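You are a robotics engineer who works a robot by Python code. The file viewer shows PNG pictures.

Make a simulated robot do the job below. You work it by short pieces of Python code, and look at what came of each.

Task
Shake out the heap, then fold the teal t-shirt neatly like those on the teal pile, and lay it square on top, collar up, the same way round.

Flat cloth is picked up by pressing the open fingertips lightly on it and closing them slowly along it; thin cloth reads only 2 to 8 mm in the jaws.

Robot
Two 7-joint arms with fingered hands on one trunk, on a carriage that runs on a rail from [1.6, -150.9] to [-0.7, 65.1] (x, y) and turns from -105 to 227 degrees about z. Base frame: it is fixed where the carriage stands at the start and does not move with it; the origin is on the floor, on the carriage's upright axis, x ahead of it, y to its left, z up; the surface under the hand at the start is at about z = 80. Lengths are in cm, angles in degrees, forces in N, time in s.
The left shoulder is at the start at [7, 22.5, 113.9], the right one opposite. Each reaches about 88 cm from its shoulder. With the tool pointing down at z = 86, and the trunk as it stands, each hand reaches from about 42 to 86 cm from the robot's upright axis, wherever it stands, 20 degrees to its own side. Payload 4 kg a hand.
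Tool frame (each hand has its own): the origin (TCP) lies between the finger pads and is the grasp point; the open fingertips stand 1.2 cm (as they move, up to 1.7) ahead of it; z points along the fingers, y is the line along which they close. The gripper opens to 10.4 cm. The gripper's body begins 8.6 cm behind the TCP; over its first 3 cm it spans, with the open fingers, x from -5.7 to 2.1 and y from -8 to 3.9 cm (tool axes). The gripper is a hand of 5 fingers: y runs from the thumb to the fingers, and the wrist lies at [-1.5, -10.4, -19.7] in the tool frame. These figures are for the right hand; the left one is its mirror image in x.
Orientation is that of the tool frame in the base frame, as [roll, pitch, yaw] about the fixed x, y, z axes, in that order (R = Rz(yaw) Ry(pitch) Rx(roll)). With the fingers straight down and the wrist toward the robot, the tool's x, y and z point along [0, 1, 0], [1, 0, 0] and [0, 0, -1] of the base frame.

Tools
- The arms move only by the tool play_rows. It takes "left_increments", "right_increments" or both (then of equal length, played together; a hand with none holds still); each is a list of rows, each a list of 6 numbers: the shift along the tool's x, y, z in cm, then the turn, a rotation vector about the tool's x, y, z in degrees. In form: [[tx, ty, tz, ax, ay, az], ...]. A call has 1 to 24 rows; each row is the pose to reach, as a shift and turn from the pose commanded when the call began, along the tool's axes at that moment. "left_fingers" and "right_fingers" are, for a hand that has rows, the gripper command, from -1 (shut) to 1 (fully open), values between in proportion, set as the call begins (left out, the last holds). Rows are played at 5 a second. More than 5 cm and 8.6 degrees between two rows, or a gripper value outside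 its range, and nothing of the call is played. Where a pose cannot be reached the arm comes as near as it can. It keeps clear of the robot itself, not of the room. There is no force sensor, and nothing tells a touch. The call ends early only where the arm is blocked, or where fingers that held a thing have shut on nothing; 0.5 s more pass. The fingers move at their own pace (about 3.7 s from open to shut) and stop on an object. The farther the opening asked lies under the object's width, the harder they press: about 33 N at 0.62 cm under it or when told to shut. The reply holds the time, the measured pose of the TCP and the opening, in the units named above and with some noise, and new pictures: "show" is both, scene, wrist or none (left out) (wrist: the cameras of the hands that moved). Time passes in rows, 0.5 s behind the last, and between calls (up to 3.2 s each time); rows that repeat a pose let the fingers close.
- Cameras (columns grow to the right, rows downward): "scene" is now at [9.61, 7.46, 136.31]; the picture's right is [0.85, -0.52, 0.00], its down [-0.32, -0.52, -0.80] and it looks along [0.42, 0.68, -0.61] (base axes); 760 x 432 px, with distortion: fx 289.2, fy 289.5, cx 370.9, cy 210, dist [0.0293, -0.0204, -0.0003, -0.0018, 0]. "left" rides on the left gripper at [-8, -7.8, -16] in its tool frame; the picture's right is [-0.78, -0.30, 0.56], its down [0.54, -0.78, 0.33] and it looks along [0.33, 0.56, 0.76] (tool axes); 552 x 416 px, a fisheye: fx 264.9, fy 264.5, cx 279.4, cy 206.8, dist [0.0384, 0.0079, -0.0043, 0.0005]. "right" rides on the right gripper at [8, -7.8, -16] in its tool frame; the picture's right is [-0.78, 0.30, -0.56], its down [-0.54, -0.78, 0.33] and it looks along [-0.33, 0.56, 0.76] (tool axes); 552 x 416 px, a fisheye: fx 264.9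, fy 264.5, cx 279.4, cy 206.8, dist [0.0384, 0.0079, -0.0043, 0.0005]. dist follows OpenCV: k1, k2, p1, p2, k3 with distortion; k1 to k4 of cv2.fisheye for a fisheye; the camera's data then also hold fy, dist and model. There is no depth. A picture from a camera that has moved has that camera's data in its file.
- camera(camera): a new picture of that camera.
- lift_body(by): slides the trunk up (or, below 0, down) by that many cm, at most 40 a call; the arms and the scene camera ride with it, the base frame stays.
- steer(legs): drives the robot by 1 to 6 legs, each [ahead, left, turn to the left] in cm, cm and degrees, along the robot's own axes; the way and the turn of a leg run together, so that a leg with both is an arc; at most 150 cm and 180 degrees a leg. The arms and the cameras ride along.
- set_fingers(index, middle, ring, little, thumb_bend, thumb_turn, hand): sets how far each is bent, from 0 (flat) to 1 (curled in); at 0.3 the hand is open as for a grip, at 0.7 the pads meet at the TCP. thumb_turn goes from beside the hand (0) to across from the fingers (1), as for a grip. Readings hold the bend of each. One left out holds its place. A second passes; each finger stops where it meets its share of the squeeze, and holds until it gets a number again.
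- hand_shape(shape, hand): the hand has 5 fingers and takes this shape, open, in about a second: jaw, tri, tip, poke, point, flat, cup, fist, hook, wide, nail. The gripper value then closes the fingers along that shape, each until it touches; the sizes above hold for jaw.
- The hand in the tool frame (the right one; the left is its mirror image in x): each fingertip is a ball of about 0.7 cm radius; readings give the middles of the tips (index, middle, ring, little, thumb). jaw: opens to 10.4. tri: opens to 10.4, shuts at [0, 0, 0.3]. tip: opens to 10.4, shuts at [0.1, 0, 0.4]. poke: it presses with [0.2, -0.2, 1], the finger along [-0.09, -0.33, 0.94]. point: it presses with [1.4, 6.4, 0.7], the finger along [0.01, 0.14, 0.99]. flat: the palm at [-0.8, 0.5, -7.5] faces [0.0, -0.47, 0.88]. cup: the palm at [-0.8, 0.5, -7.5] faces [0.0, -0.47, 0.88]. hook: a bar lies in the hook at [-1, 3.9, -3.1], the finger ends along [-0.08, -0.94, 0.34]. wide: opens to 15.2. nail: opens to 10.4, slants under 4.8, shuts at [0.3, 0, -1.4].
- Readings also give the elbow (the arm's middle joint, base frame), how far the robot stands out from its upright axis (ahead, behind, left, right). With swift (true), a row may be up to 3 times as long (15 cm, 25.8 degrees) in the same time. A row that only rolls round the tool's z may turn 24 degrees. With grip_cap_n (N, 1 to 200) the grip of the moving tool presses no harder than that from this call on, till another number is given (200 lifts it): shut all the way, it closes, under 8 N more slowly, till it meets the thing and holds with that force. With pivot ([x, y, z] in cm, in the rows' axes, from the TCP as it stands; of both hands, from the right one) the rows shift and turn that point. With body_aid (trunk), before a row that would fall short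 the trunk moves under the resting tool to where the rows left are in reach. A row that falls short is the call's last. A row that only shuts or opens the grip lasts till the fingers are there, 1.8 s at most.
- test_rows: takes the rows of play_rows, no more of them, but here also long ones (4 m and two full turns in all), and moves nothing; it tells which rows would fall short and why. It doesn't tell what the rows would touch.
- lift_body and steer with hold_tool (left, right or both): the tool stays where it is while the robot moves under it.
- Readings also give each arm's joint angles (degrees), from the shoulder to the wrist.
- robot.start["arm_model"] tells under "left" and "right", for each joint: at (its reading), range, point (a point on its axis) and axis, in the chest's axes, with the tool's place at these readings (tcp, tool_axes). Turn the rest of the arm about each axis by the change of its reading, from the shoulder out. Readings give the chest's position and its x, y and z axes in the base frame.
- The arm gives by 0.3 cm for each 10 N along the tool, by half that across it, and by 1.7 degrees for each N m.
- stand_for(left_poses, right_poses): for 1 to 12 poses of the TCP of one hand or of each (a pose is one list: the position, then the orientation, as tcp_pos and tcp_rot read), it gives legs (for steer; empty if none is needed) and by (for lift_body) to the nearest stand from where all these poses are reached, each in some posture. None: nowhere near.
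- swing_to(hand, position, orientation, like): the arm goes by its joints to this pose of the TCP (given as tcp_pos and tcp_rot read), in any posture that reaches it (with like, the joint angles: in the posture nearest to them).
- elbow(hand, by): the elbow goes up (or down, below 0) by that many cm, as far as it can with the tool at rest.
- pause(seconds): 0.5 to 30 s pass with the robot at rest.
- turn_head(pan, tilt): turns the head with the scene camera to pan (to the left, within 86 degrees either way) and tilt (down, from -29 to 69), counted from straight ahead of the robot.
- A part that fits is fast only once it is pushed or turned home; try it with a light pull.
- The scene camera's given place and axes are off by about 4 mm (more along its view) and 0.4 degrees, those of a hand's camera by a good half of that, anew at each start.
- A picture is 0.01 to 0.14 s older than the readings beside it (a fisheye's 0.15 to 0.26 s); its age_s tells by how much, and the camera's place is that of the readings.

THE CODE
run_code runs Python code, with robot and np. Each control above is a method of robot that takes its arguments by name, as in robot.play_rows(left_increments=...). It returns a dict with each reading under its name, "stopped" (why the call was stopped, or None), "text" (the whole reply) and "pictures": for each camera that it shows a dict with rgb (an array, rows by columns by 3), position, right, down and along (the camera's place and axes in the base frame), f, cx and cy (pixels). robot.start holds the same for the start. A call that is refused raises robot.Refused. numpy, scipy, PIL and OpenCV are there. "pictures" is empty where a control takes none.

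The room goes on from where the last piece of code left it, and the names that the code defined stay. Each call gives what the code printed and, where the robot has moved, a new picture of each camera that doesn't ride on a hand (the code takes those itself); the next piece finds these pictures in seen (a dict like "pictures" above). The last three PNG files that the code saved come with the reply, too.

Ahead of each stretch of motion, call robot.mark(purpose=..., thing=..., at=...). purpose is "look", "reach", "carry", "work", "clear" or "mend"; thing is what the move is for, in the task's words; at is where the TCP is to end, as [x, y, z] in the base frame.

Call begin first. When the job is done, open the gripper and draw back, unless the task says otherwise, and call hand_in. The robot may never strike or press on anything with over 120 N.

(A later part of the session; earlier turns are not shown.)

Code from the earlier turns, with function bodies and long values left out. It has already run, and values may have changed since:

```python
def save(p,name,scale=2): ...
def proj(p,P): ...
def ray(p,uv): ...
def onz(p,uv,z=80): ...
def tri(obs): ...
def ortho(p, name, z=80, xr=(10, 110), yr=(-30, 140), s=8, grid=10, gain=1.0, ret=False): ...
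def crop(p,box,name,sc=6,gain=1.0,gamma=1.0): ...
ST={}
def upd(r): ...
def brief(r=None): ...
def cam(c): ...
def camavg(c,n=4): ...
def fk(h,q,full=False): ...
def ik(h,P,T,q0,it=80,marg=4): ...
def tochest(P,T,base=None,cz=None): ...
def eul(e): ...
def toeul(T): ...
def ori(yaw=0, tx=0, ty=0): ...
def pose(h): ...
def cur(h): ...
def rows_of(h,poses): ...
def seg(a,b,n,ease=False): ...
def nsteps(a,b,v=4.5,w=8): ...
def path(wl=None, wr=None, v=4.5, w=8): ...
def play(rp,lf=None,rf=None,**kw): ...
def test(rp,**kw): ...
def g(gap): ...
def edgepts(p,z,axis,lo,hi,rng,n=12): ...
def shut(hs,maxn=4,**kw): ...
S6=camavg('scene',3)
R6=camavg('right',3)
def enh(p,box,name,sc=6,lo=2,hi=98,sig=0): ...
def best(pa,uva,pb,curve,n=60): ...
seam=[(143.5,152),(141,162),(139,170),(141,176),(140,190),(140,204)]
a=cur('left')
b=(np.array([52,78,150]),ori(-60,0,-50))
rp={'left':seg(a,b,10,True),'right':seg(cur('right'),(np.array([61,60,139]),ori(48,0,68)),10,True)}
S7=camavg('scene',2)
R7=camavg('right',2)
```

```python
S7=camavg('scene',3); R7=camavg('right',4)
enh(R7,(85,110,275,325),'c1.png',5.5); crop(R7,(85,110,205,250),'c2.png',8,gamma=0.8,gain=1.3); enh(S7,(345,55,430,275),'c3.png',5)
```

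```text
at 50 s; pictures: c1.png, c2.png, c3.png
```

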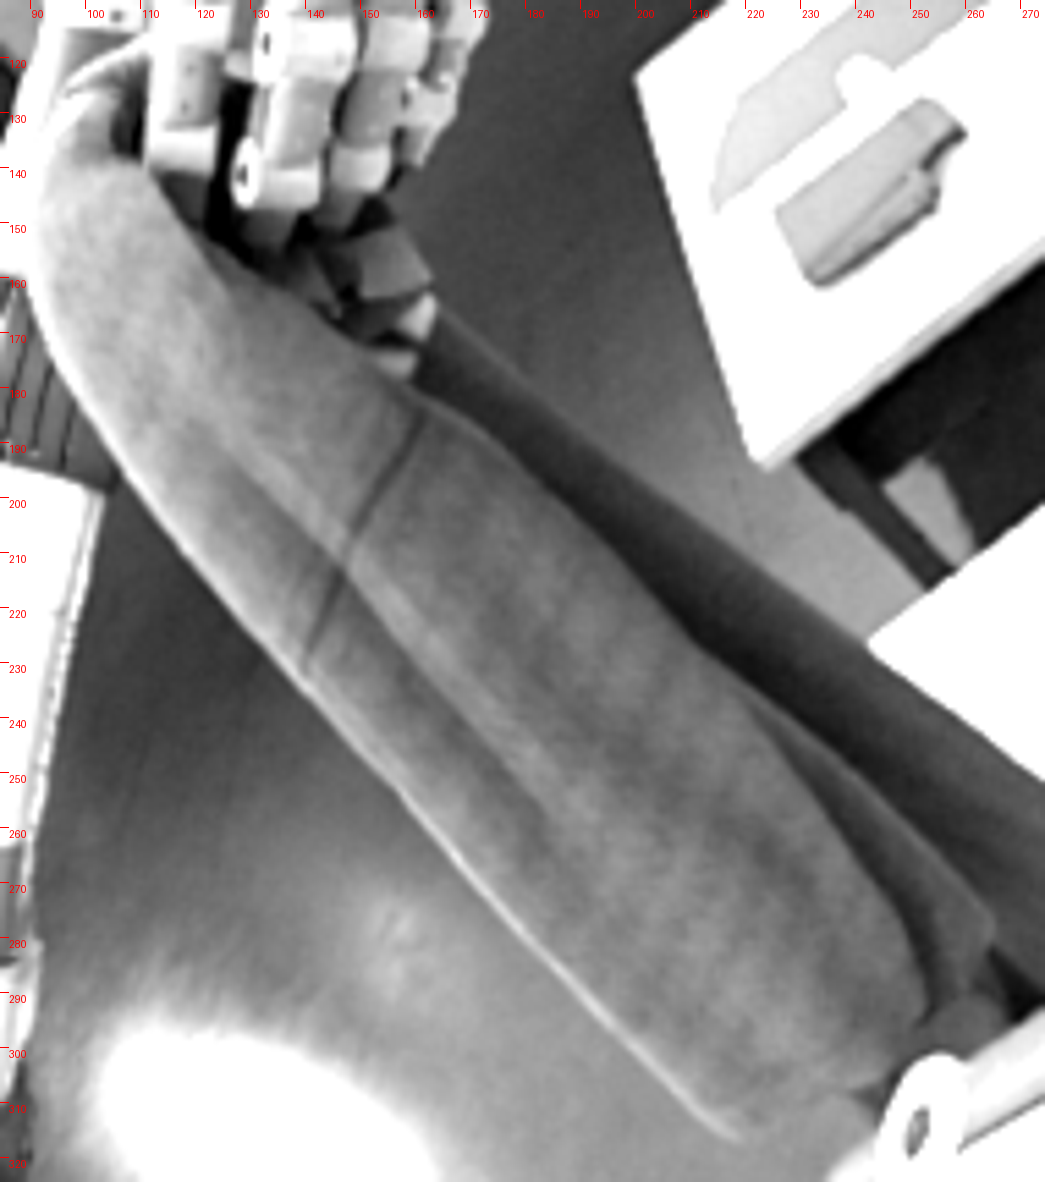

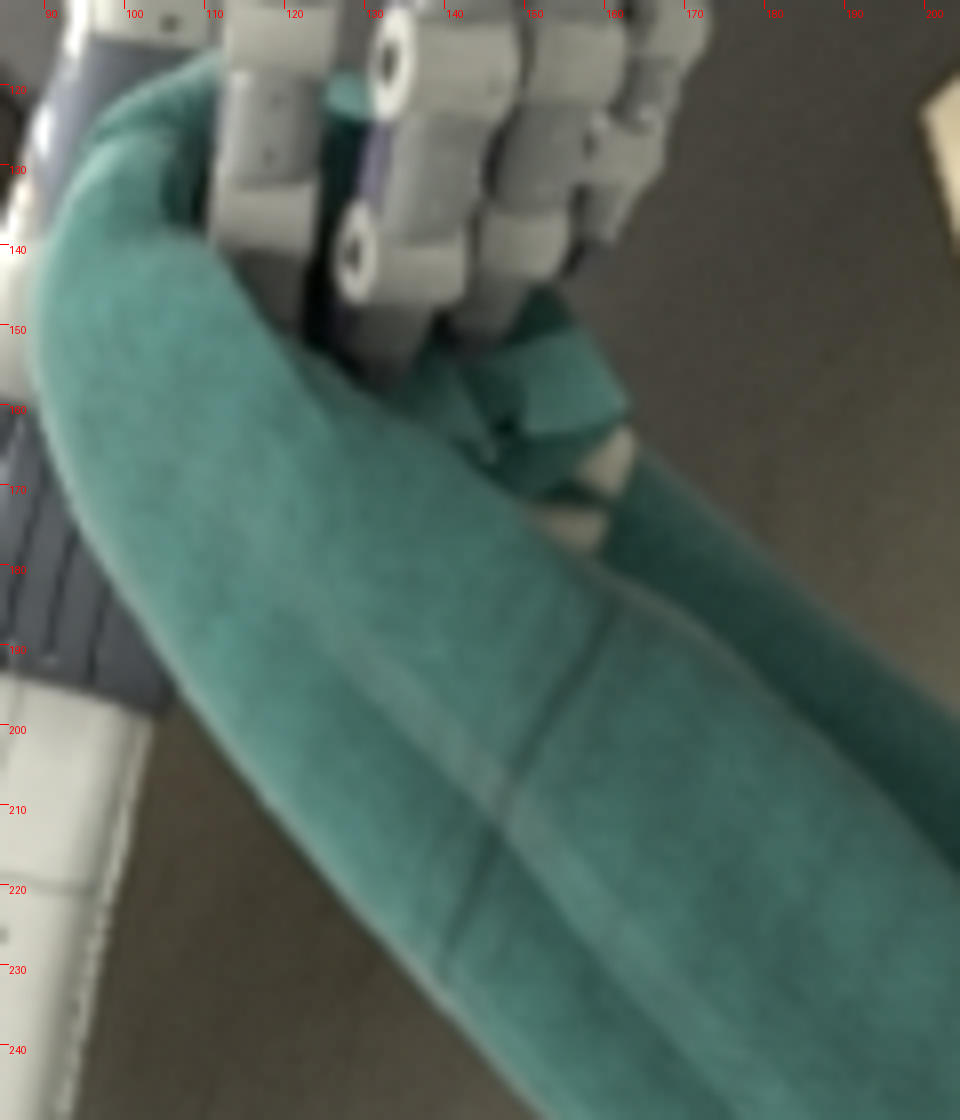

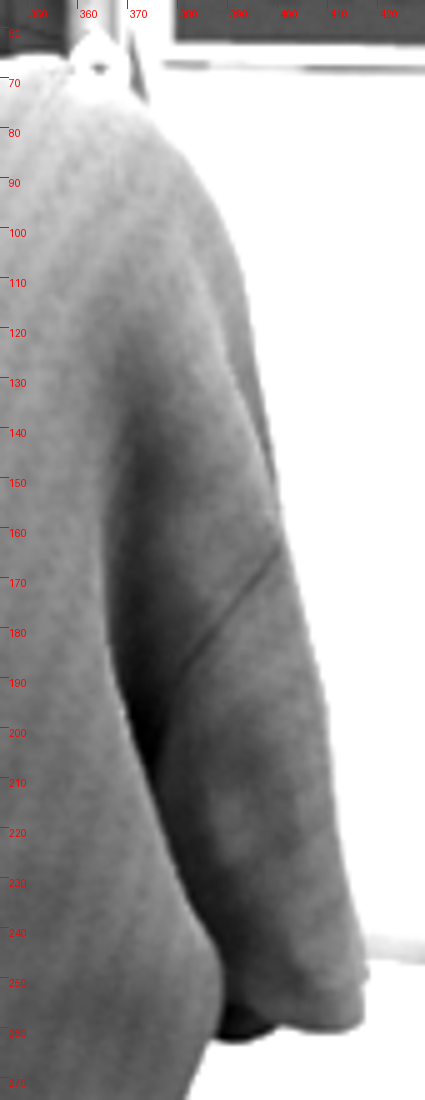

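```python
def movecam(p,Pa,Ta,Pb,Tb):
    R=Tb@Ta.T; q=dict(p); q['position']=R@(p['position']-Pa)+Pb
    for k in('right','down','along'): q[k]=R@p[k]
    return q
Pb,Tb=pose('left')
R6m=movecam(R6,np.array([54.0,79.98,150.0]),eul([-179.9,50,74.9]),Pb,Tb)
S6m=movecam(S6,np.array([54.0,79.98,150.0]),eul([-179.9,50,74.9]),Pb,Tb)
seam7=[(161,184),(157,193),(151,203),(147,213),(143,222),(139.5,231)]
for uv in[(143.5,152),(141,162),(139,170),(141,176),(140,190)]: print('R6',uv,best(R6m,uv,R7,seam7))
for uv in[(401,163),(396,170),(390,178)]: print('S7',uv,best(S7,uv,R7,seam7))
print('cuff corner',tri([(R6m,(238,243)),(R7,(265,279))]),tri([(R6m,(218,267)),(R7,(218,316))]),tri([(S7,(416,259)),(R7,(218,316))]))
print(R7['position'],R6m['position'])
d=ray(R7,(161,184)); print([(R7['position']+t*d).round(1).tolist() for t in(22,24,26,28,30)])
```

```text
R6 (143.5, 152) (array([ 52.9,  72.6, 144.1]), array([154.9, 196.6]), np.float64(0.02))
R6 (141, 162) (array([ 51.5,  72.5, 143.6]), array([149.2, 207.6]), np.float64(0.02))
R6 (139, 170) (array([ 50.5,  72.5, 143.2]), array([146.1, 215. ]), np.float64(0.07))
R6 (141, 176) (array([ 49.6,  71.6, 143. ]), array([141.6, 225.7]), np.float64(0.09))
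R6 (140, 190) (array([ 48.4,  72.2, 142.2]), array([139.5, 231. ]), np.float64(2.37))
S7 (401, 163) (array([ 48.9,  71.4, 142.5]), array([139.5, 231. ]), np.float64(2.37))
S7 (396, 170) (array([ 48.3,  72.1, 142. ]), array([139.5, 231. ]), np.float64(4.76))
S7 (390, 178) (array([ 47.6,  72.8, 141.4]), array([139.5, 231. ]), np.float64(7.23))
cuff corner (array([ 53.72493167,  72.22057201, 123.07331301]), array([0.8, 0.8])) (array([ 46.45614877,  69.30098094, 127.31746645]), array([0.46, 0.46])) (array([ 47.09451945,  68.01605376, 127.9106685 ]), array([0.12, 0.12]))
[ 64.5   46.55 152.41] [ 32.89415772  46.60243001 153.19830206]
[[56.9, 66.3, 146.5], [56.2, 68.1, 146.0], [55.5, 69.9, 145.5], [54.8, 71.7, 144.9], [54.1, 73.5, 144.4]]
at 50 s; pictures: none, as the robot has not moved
```

```python
for yr,ty in((58,75),(65,80)):
    T=ori(yr,0,ty); G=np.array([51.5,72.7,141.0])
    rp=path(wr=[(G-7*T[:,2],T),(G,T)],v=[3,2.5]); print(yr,ty); r=test(rp)
```

```text
58 75
every row is in reach
right fingertips at the last pose, as now bent (base frame): [[54.0, 78.0, 141.5], [54.3, 77.9, 139.8], [55.0, 77.5, 138.3], [56.8, 76.2, 137.3], [48.1, 68.0, 141.0]]
65 80
right hand would fall short: row 4 (row 4: joint 7 at its end (1 is at the shoulder); short by 0.8 cm and 2.0 degrees; another posture of the arm reaches the last pose; with body_aid the robot looks for a place from which the rows are in reach)
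right fingertips at the last pose, as now bent (base frame): [[53.4, 78.3, 141.6], [53.6, 78.3, 139.9], [54.2, 78.0, 138.3], [56.1, 76.9, 137.1], [48.7, 67.6, 141.0]]
at 50 s; pictures: scene
```

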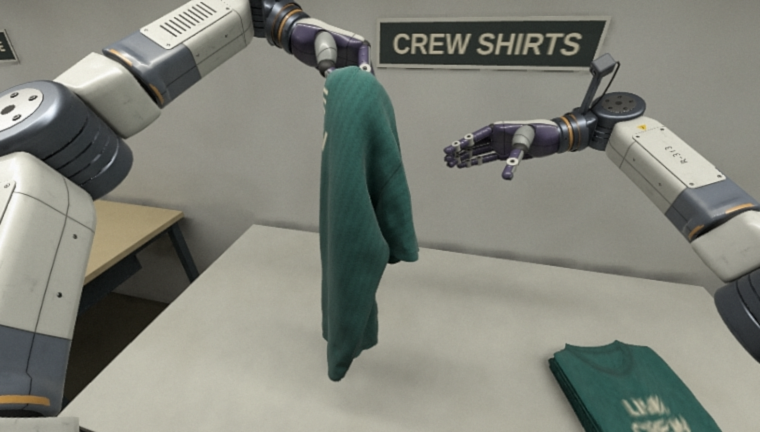

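```python
T=ori(58,0,75); G=np.array([51.6,72.9,141.0])
rp=path(wr=[(G-7*T[:,2],T),(G,T)],v=[2.5,2])
r=play(rp,rf=g(7.2)); brief()
S8=camavg('scene',1); R8=camavg('right',2)
crop(S8,(280,20,520,280),'c1.png',4,gamma=0.7)
crop(R8,(100,100,420,416),'c2.png',3.5,gamma=0.7)
```

```text
t 52.4 stopped None base [-0.62, 64.36, -0.1] chest [-0.65, 64.29, 133.94]
  left [52.04, 78.03, 150.02] [179.8, 50.3, 32.0] gap 0.0 q [-61.2, 146.5, 86.0, 52.3, 161.4, -96.3, -2.4] elb [32.2, 103.9, 148.0]
  right [51.4, 73.07, 141.02] [-178.8, -75.2, 147.2] gap 7.2 q [87.5, 15.3, -63.5, 62.8, -35.4, 73.2, -161.6] elb [39.6, 34.6, 133.4]
at 53 s; pictures: scene, c1.png, c2.png
```

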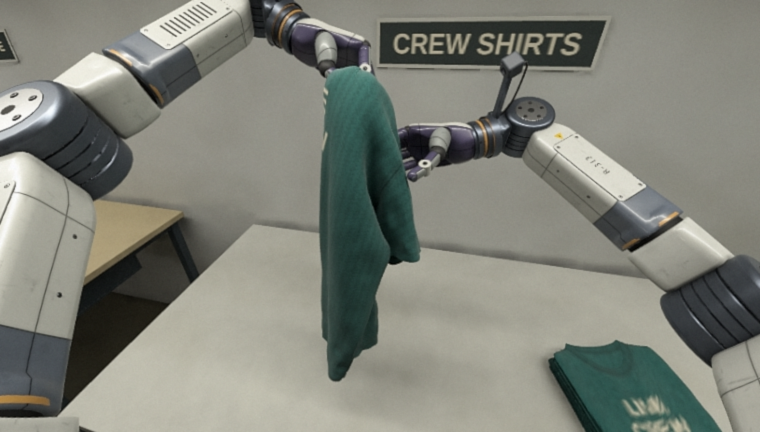

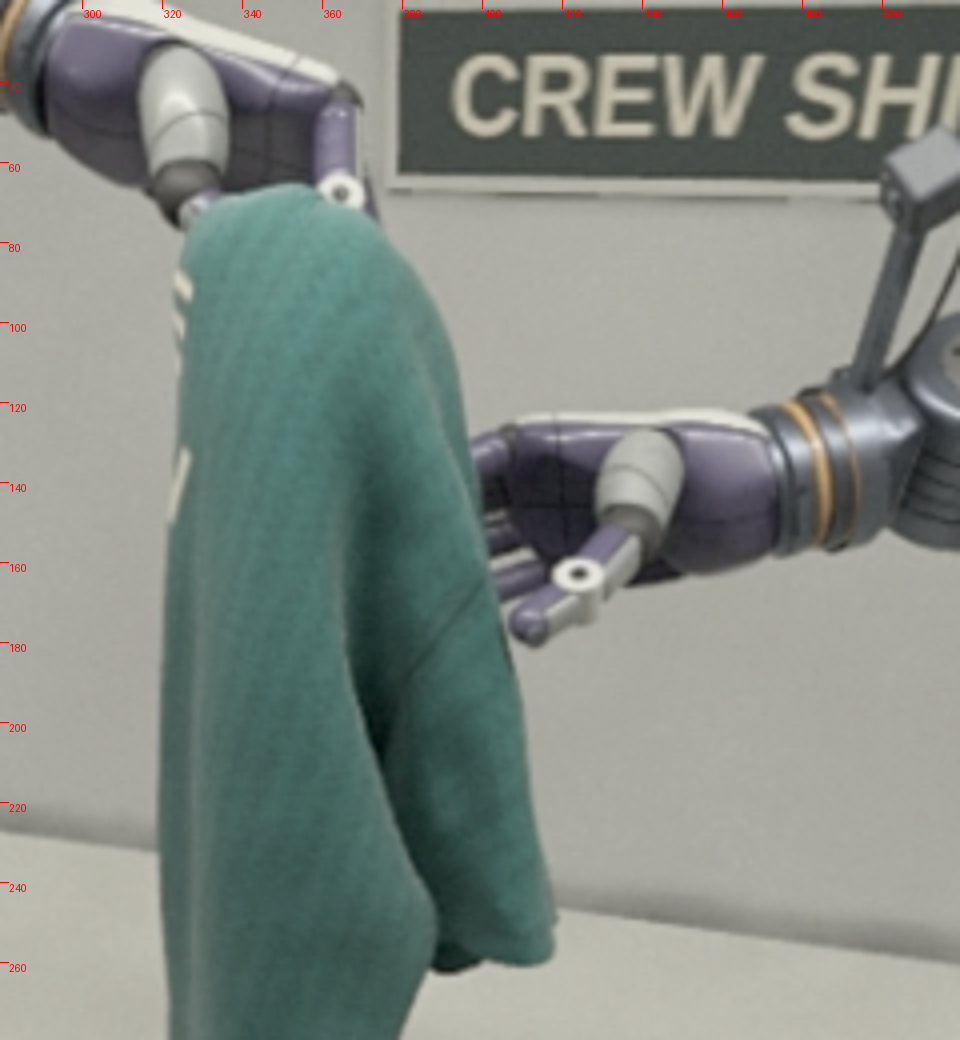

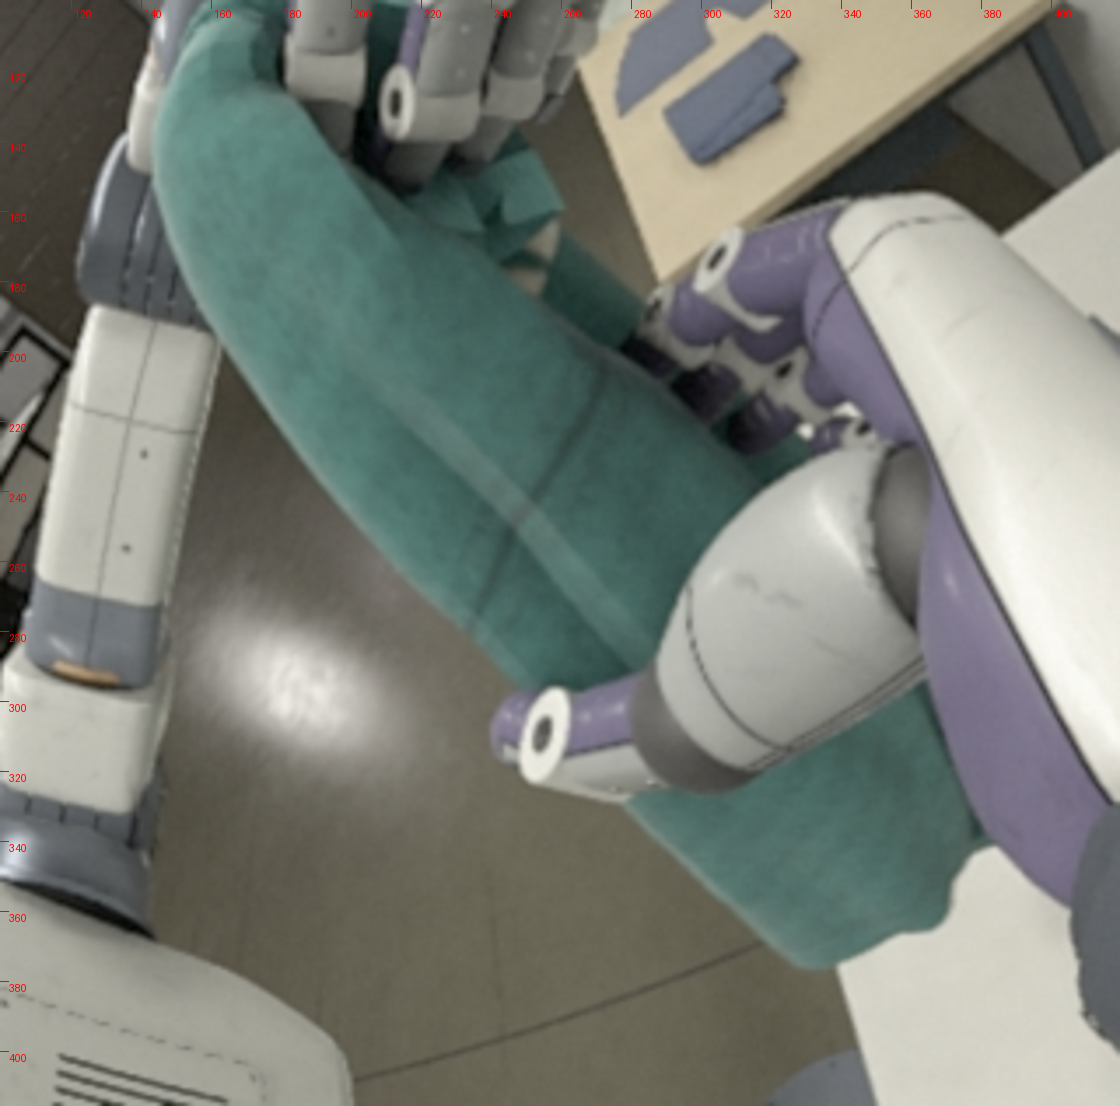

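```python
shut(['right']); brief()
S8=camavg('scene',1); R8=camavg('right',2)
crop(S8,(280,20,520,280),'c1.png',4,gamma=0.7)
crop(R8,(100,100,420,416),'c2.png',3.5,gamma=0.7)
```

```text
right gap 0.0 [0.7, 0.7, 0.72, 0.72, 0.69, 1.0] [[0.62, 0.25, 0.4], [-1.0, 0.47, 0.53], [-2.7, -0.12, 0.14], [-4.32, 0.16, -1.17], [0.02, -1.11, 0.31]]
t 57.0 stopped None base [-0.62, 64.36, -0.1] chest [-0.63, 64.33, 133.94]
  left [52.06, 78.07, 150.0] [179.8, 50.3, 32.0] gap 0.0 q [-61.2, 146.5, 86.0, 52.3, 161.4, -96.2, -2.4] elb [32.2, 103.9, 148.0]
  right [51.45, 73.09, 141.03] [-178.8, -75.2, 147.2] gap 0.0 q [87.5, 15.3, -63.5, 62.8, -35.4, 73.2, -161.6] elb [39.6, 34.6, 133.4]
at 57 s; pictures: scene, c1.png, c2.png
```

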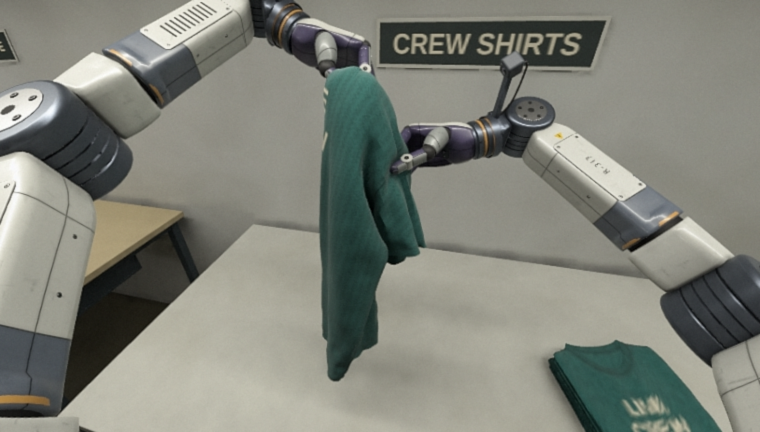

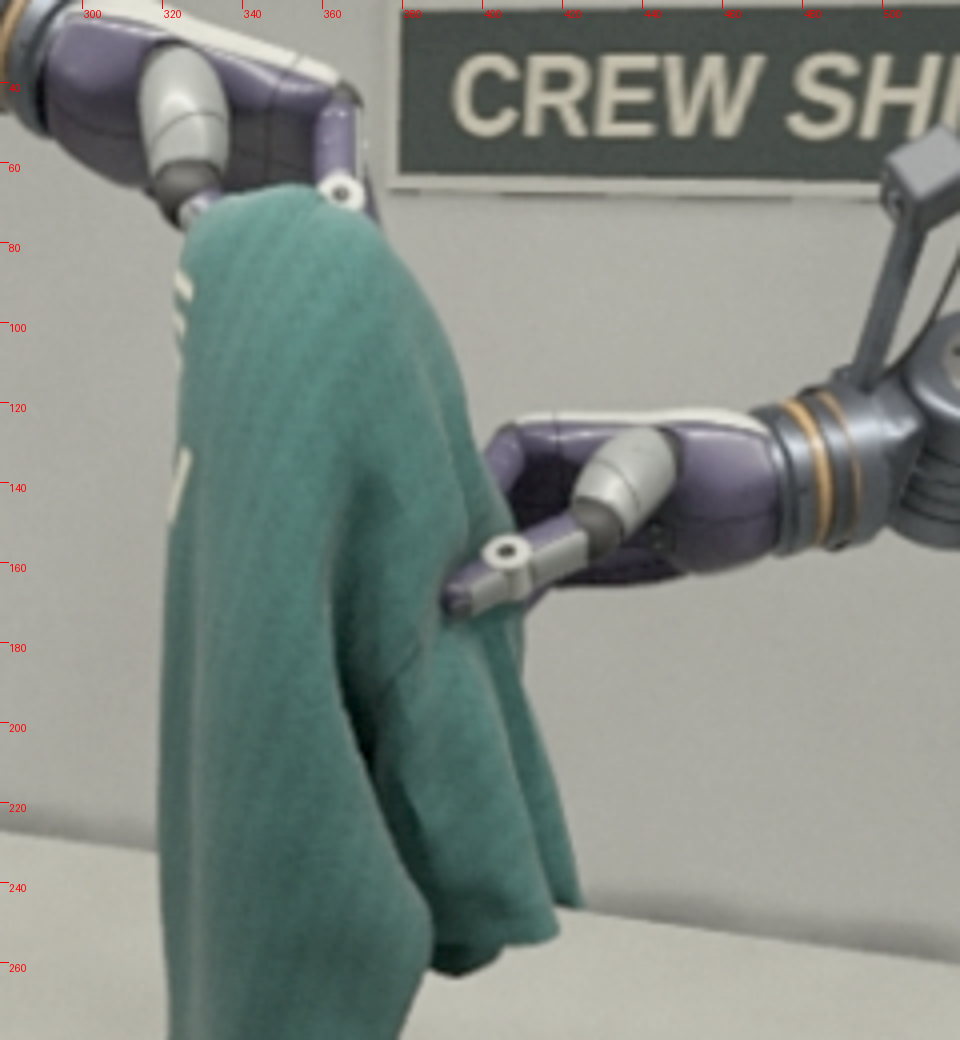

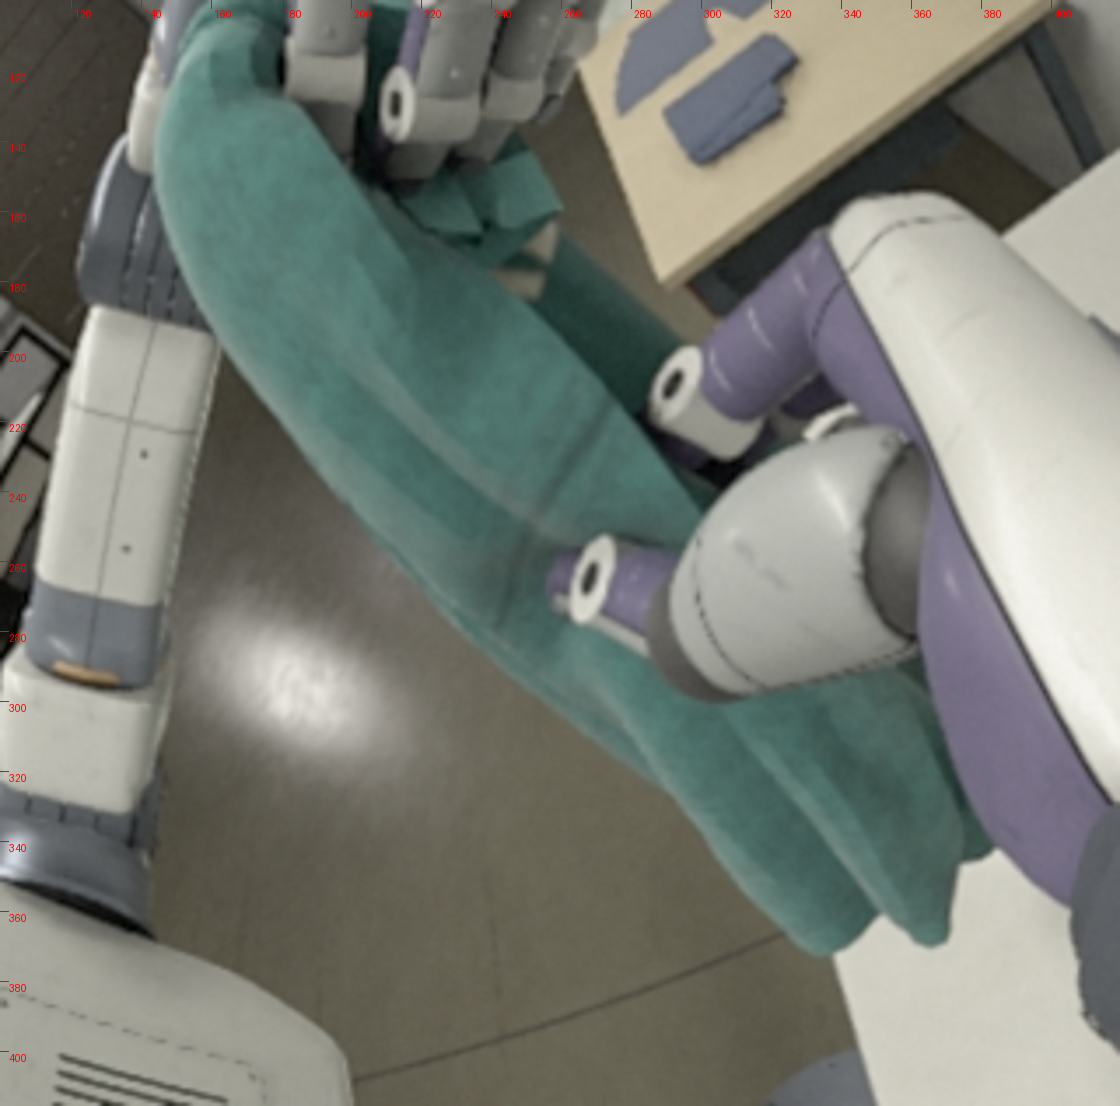

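```python
Pl,Tl=cur('left')
wl=[(Pl+np.array([2,9,3]),ori(-45,0,-45)),(np.array([50,104,140]),ori(-5,0,-60))]
wr=[(np.array([52,70,143]),ori(50,0,70)),(np.array([55,66,156]),ori(10,0,35))]
rp=path(wl=wl,wr=wr,v=3.5); print(len(rp['left'])); r=test(rp)
```

```text
10
every row is in reach
left fingertips at the last pose, as now bent (base frame): [[49.5, 103.2, 140.3], [49.4, 104.2, 138.7], [49.1, 105.3, 137.6], [49.4, 107.2, 136.9], [47.9, 103.8, 139.9]]
right fingertips at the last pose, as now bent (base frame): [[55.1, 67.0, 156.0], [55.4, 65.8, 155.0], [55.2, 64.1, 154.4], [55.8, 62.1, 154.6], [53.8, 66.2, 155.8]]
at 57 s; pictures: scene
```

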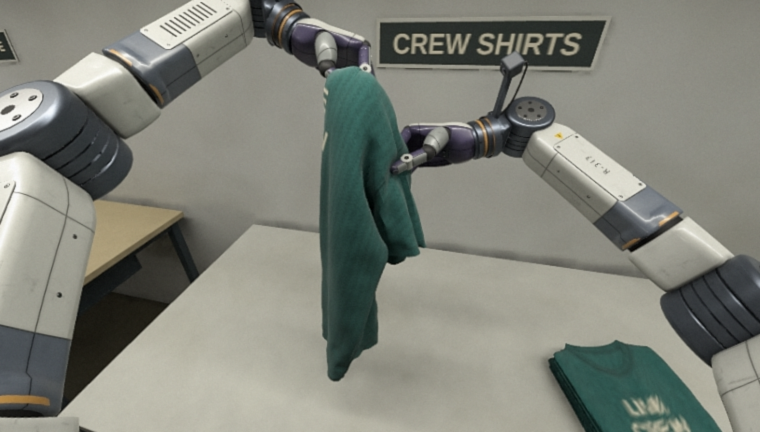

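```python
robot.mark(purpose='clear',thing='let go of the collar',at=[54,87,153])
r=play({'left':[cur('left')]},lf=g(9)); print(ST['t'],ST['left_finger_gap'])
rp=path(wl=wl[:1],wr=wr[:1],v=3)
r=play(rp); brief(); print(ST['right_fingertips'])
S8=camavg('scene',1)
crop(S8,(220,0,560,432),'c1.png',2.6,gamma=0.7)
```

```text
58.5 8.92
t 60.0 stopped None base [-0.62, 64.36, -0.1] chest [-0.61, 64.31, 133.82]
  left [53.77, 87.14, 152.99] [-179.9, 45.1, 47.3] gap 8.84 q [-55.0, 140.1, 84.3, 46.9, 153.1, -98.1, 0.8] elb [28.9, 107.1, 149.4]
  right [51.86, 70.14, 142.98] [-179.4, -70.2, 139.5] gap 0.0 q [90.7, 23.1, -64.1, 71.4, -39.7, 67.2, -155.6] elb [38.3, 30.1, 135.1]
[[0.62, 0.25, 0.4], [-1.04, 0.28, 0.46], [-2.7, -0.12, 0.14], [-4.32, 0.16, -1.17], [0.02, -1.11, 0.31]]
at 60 s; pictures: scene, c1.png
```

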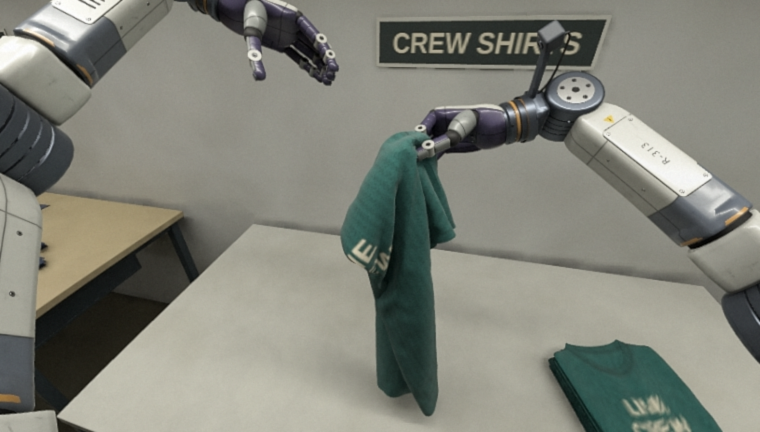

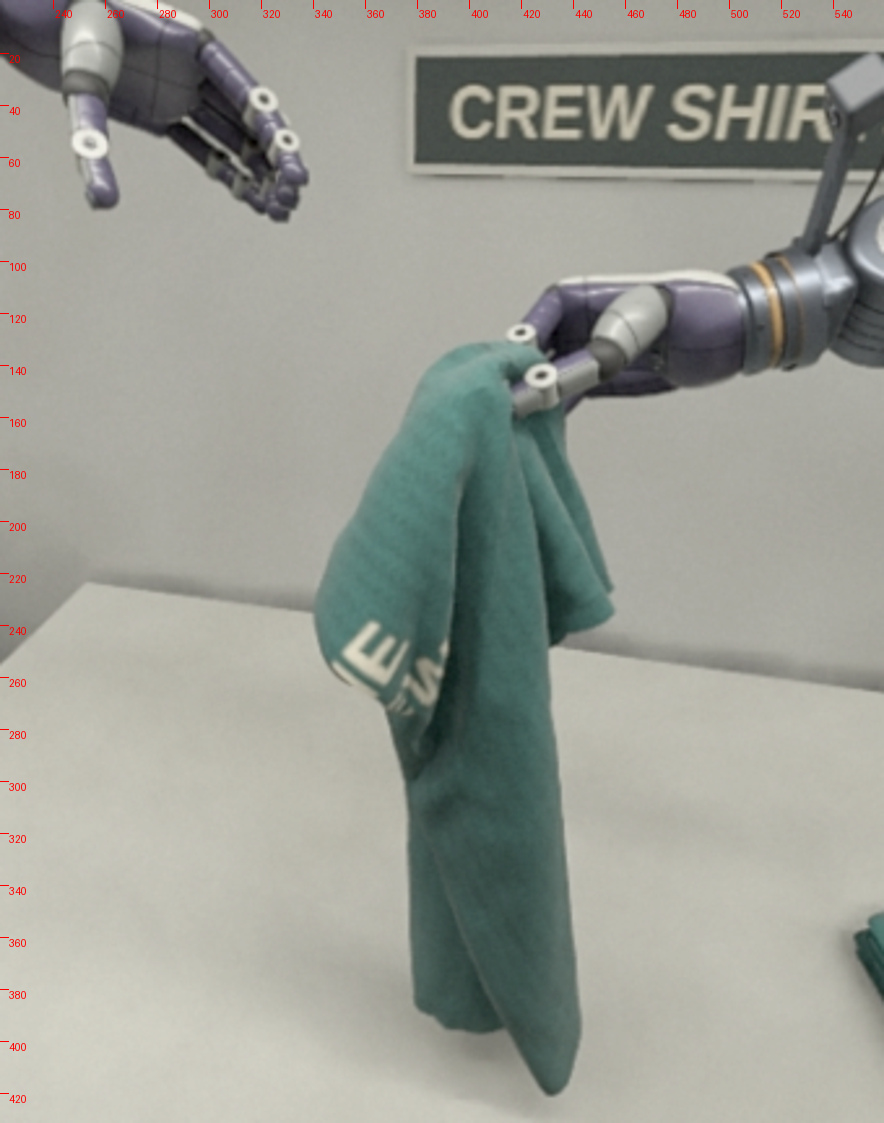

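```python
robot.mark(purpose='work',thing='lift the t-shirt by one shoulder and shake it out',at=[55,66,156])
rp=path(wl=wl[1:],wr=wr[1:],v=3.5)
r=play(rp); brief()
P,T=cur('right')
A=(P+np.array([4,-2,8]),ori(10,10,35)); B=(P+np.array([-3,2,-4]),ori(10,-8,35))
sh={'right':[A,A,B,B,A,A,B,B,A,A,B,B,(P,T),(P,T)]}
r=test(sh,swift=True)
S8=camavg('scene',1)
crop(S8,(220,0,560,432),'c1.png',2.6,gamma=0.7); crop(cam('left'),(0,0,552,416),'c2.png',2.2,gamma=0.7)
```

```text
t 62.8 stopped None base [-0.62, 64.36, -0.1] chest [-0.59, 64.3, 133.86]
  left [49.03, 104.07, 139.99] [179.8, 60.0, 86.7] gap 8.83 q [-52.6, 93.9, 75.5, 86.5, 141.8, -68.4, 19.8] elb [10.0, 120.6, 136.0]
  right [54.82, 66.27, 156.01] [-179.8, -34.9, 100.3] gap 0.0 q [128.8, 23.4, -82.9, 70.8, -68.2, 72.6, -121.2] elb [31.1, 30.1, 154.1]
every row is in reach
right fingertips at the last pose, as now bent (base frame): [[55.1, 67.0, 156.0], [55.3, 65.7, 155.0], [55.2, 64.1, 154.4], [55.8, 62.1, 154.5], [54.0, 66.1, 155.7]]
at 63 s; pictures: scene, c1.png, c2.png
```

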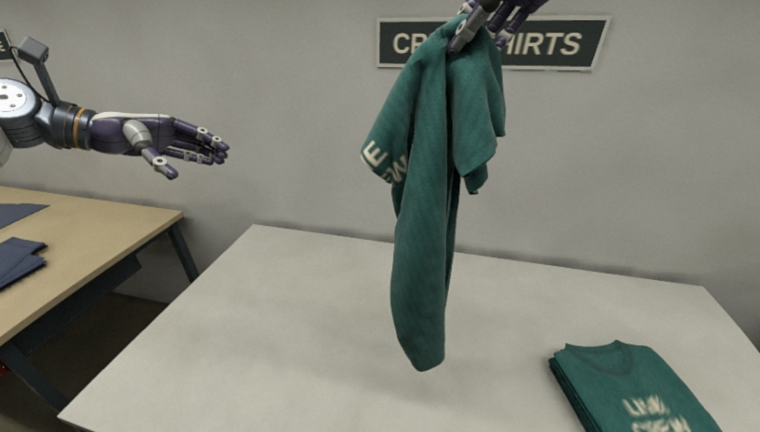

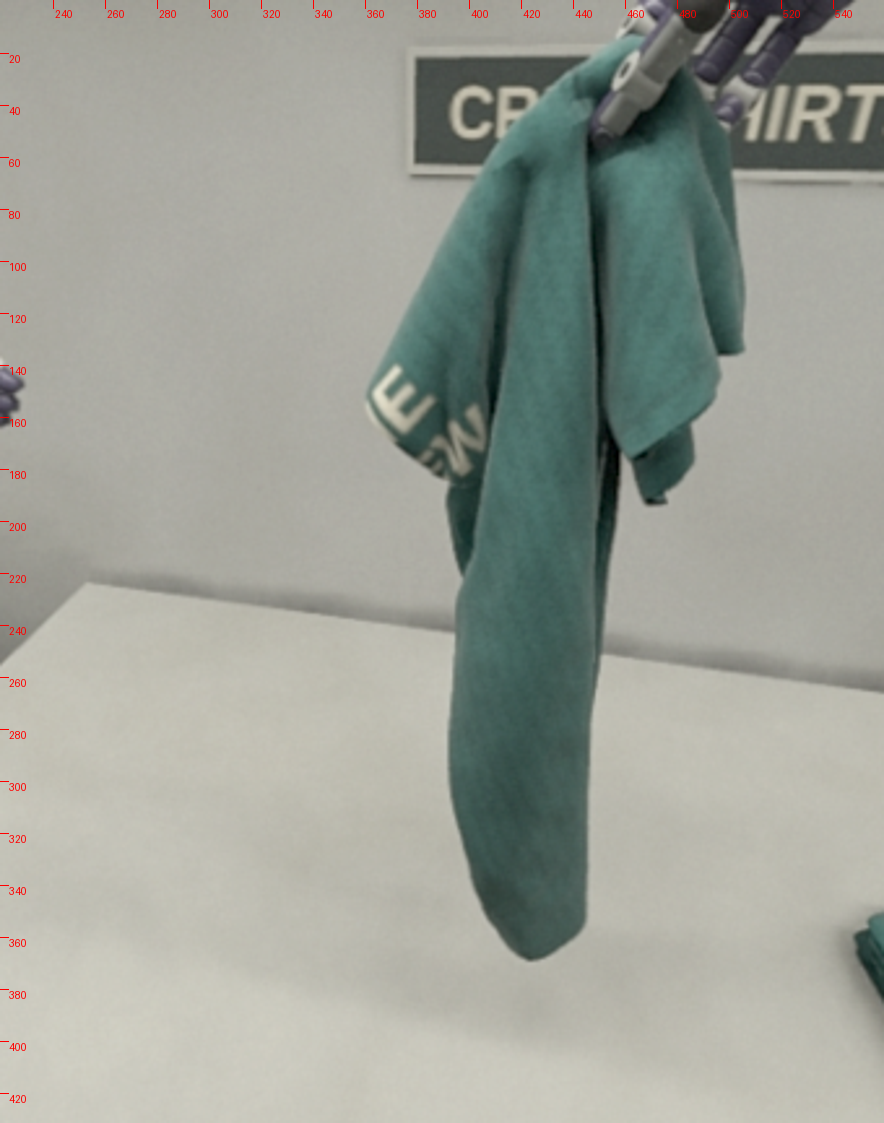

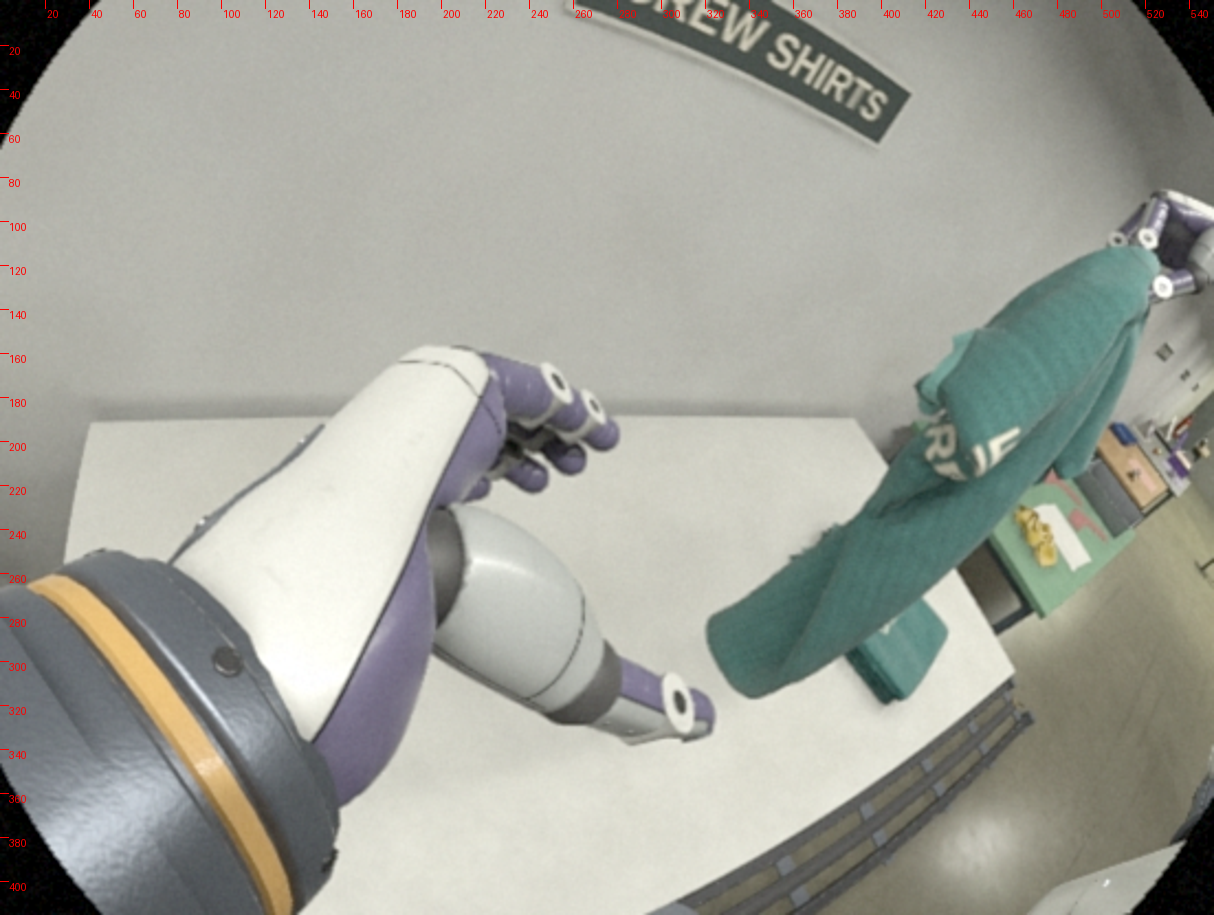

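```python
r=play(sh,swift=True); brief(); print(ST['right_fingertips'])
r=upd(robot.pause(seconds=2))
S8=camavg('scene',1); L8=cam('left'); R8=cam('right')
crop(S8,(280,0,560,432),'c1.png',2.6,gamma=0.7); crop(L8,(280,60,552,380),'c2.png',3.5,gamma=0.7); crop(R8,(0,0,552,416),'c3.png',2,gamma=0.7)
```

```text
t 69.5 stopped None base [-0.62, 64.36, -0.1] chest [-0.61, 64.33, 133.78]
  left [49.01, 104.09, 139.97] [179.8, 60.0, 86.7] gap 8.83 q [-52.5, 93.9, 75.6, 86.5, 141.8, -68.4, 19.8] elb [10.0, 120.6, 136.0]
  right [54.97, 66.16, 156.0] [-179.9, -35.0, 100.3] gap 0.0 q [128.9, 23.5, -83.1, 70.5, -67.9, 72.5, -121.6] elb [31.1, 30.1, 154.0]
[[0.55, 0.44, 0.47], [-1.08, 0.21, 0.48], [-2.7, -0.12, 0.14], [-4.32, 0.16, -1.17], [0.01, -0.78, 0.35]]
at 72 s; pictures: scene, c1.png, c2.png, c3.png
```

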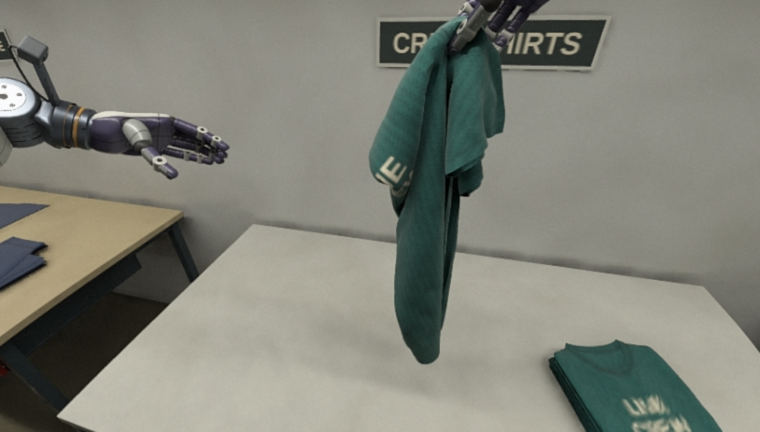

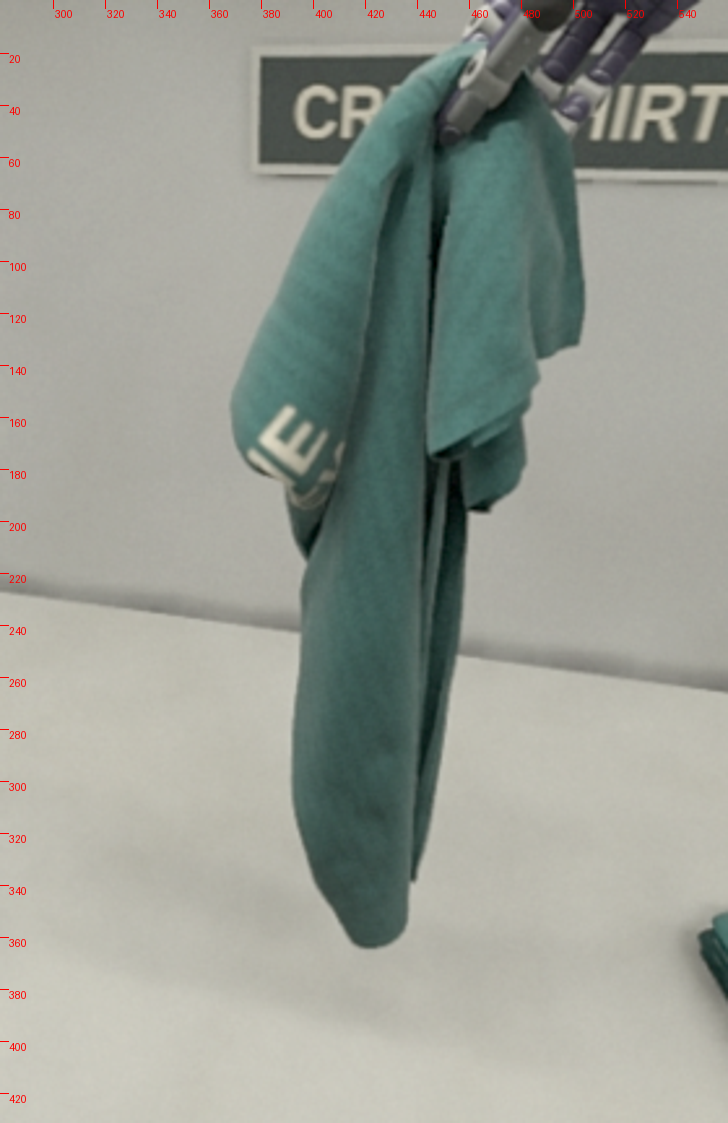

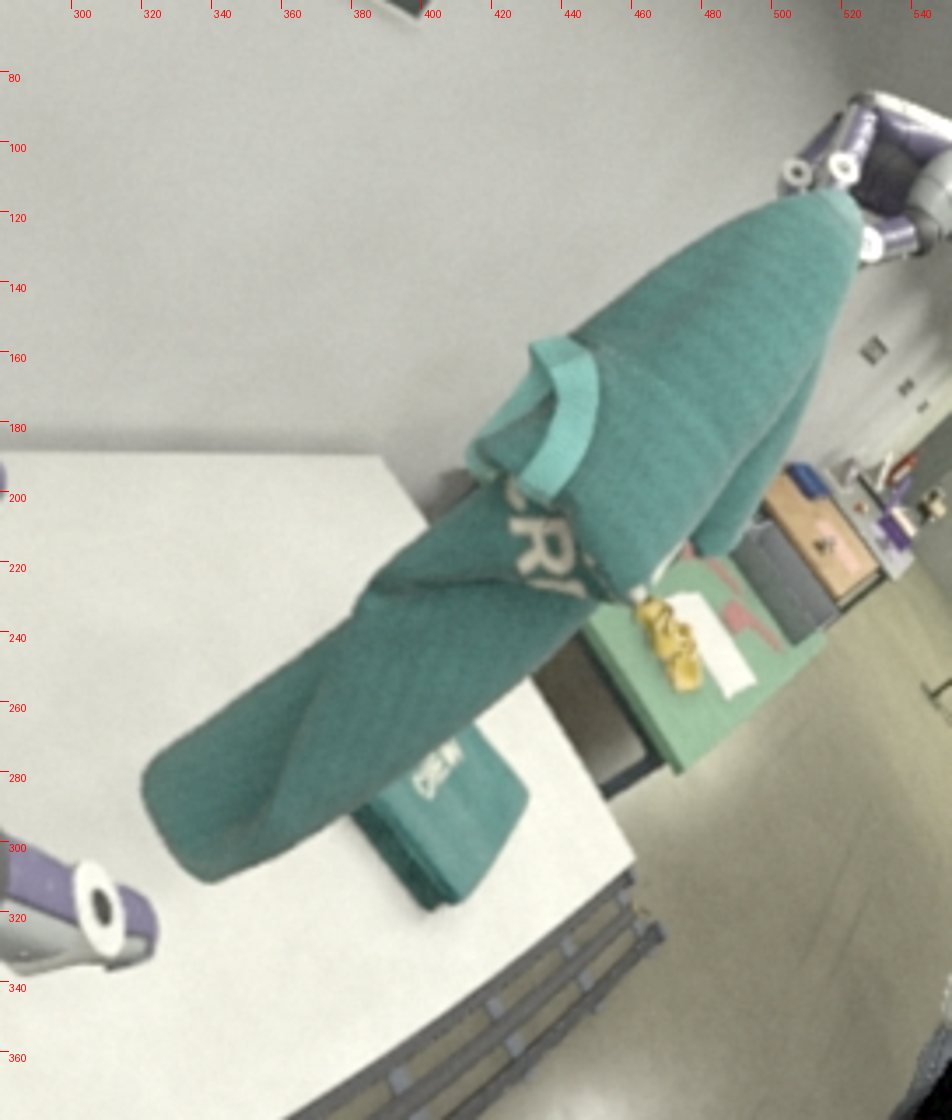

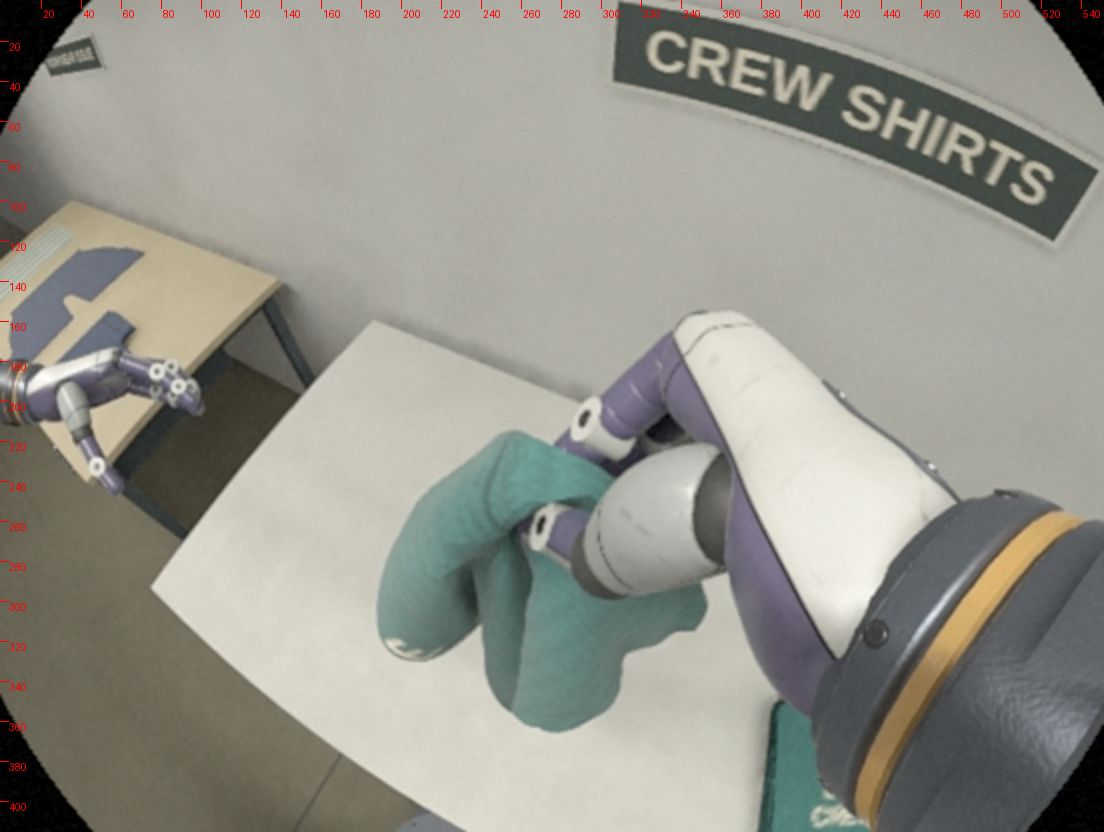

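```python
d=ray(L8,(442,160)); print([(L8['position']+t*d).round(1).tolist() for t in(42,45,48,51,54)])
rp=path(wl=[(np.array([58,87,145]),ori(-15,0,-70))],v=4)
r=test(rp)
if 'every row' in r['text']:
    robot.mark(purpose='mend',thing='take the t-shirt at its neck point, as one pinch holds both sleeves',at=[57,75,144])
    r=play(rp); brief()
    S9=camavg('scene',2); L9=camavg('left',3)
    crop(S9,(280,0,560,300),'c1.png',3.5,gamma=0.7); crop(L9,(250,60,552,416),'c2.png',3.5,gamma=0.7)
```

```text
[[56.8, 76.2, 145.8], [57.9, 73.5, 145.2], [58.9, 70.8, 144.5], [60.0, 68.1, 143.9], [61.1, 65.3, 143.2]]
every row is in reach
left fingertips at the last pose, as now bent (base frame): [[62.6, 85.7, 145.4], [62.7, 86.2, 143.8], [63.1, 87.1, 142.4], [63.4, 89.1, 141.5], [52.5, 88.2, 144.9]]
t 77.6 stopped None base [-0.62, 64.36, -0.1] chest [-0.66, 64.35, 133.87]
  left [57.73, 87.3, 145.03] [-180.0, 70.0, 77.0] gap 8.83 q [-56.4, 118.4, 69.9, 80.7, 163.5, -53.9, 16.2] elb [21.6, 115.8, 143.2]
  right [54.91, 66.19, 156.03] [-179.9, -35.0, 100.3] gap 0.0 q [128.8, 23.6, -83.2, 70.7, -68.0, 72.4, -121.5] elb [31.1, 30.1, 154.1]
at 78 s; pictures: scene, c1.png, c2.png
```

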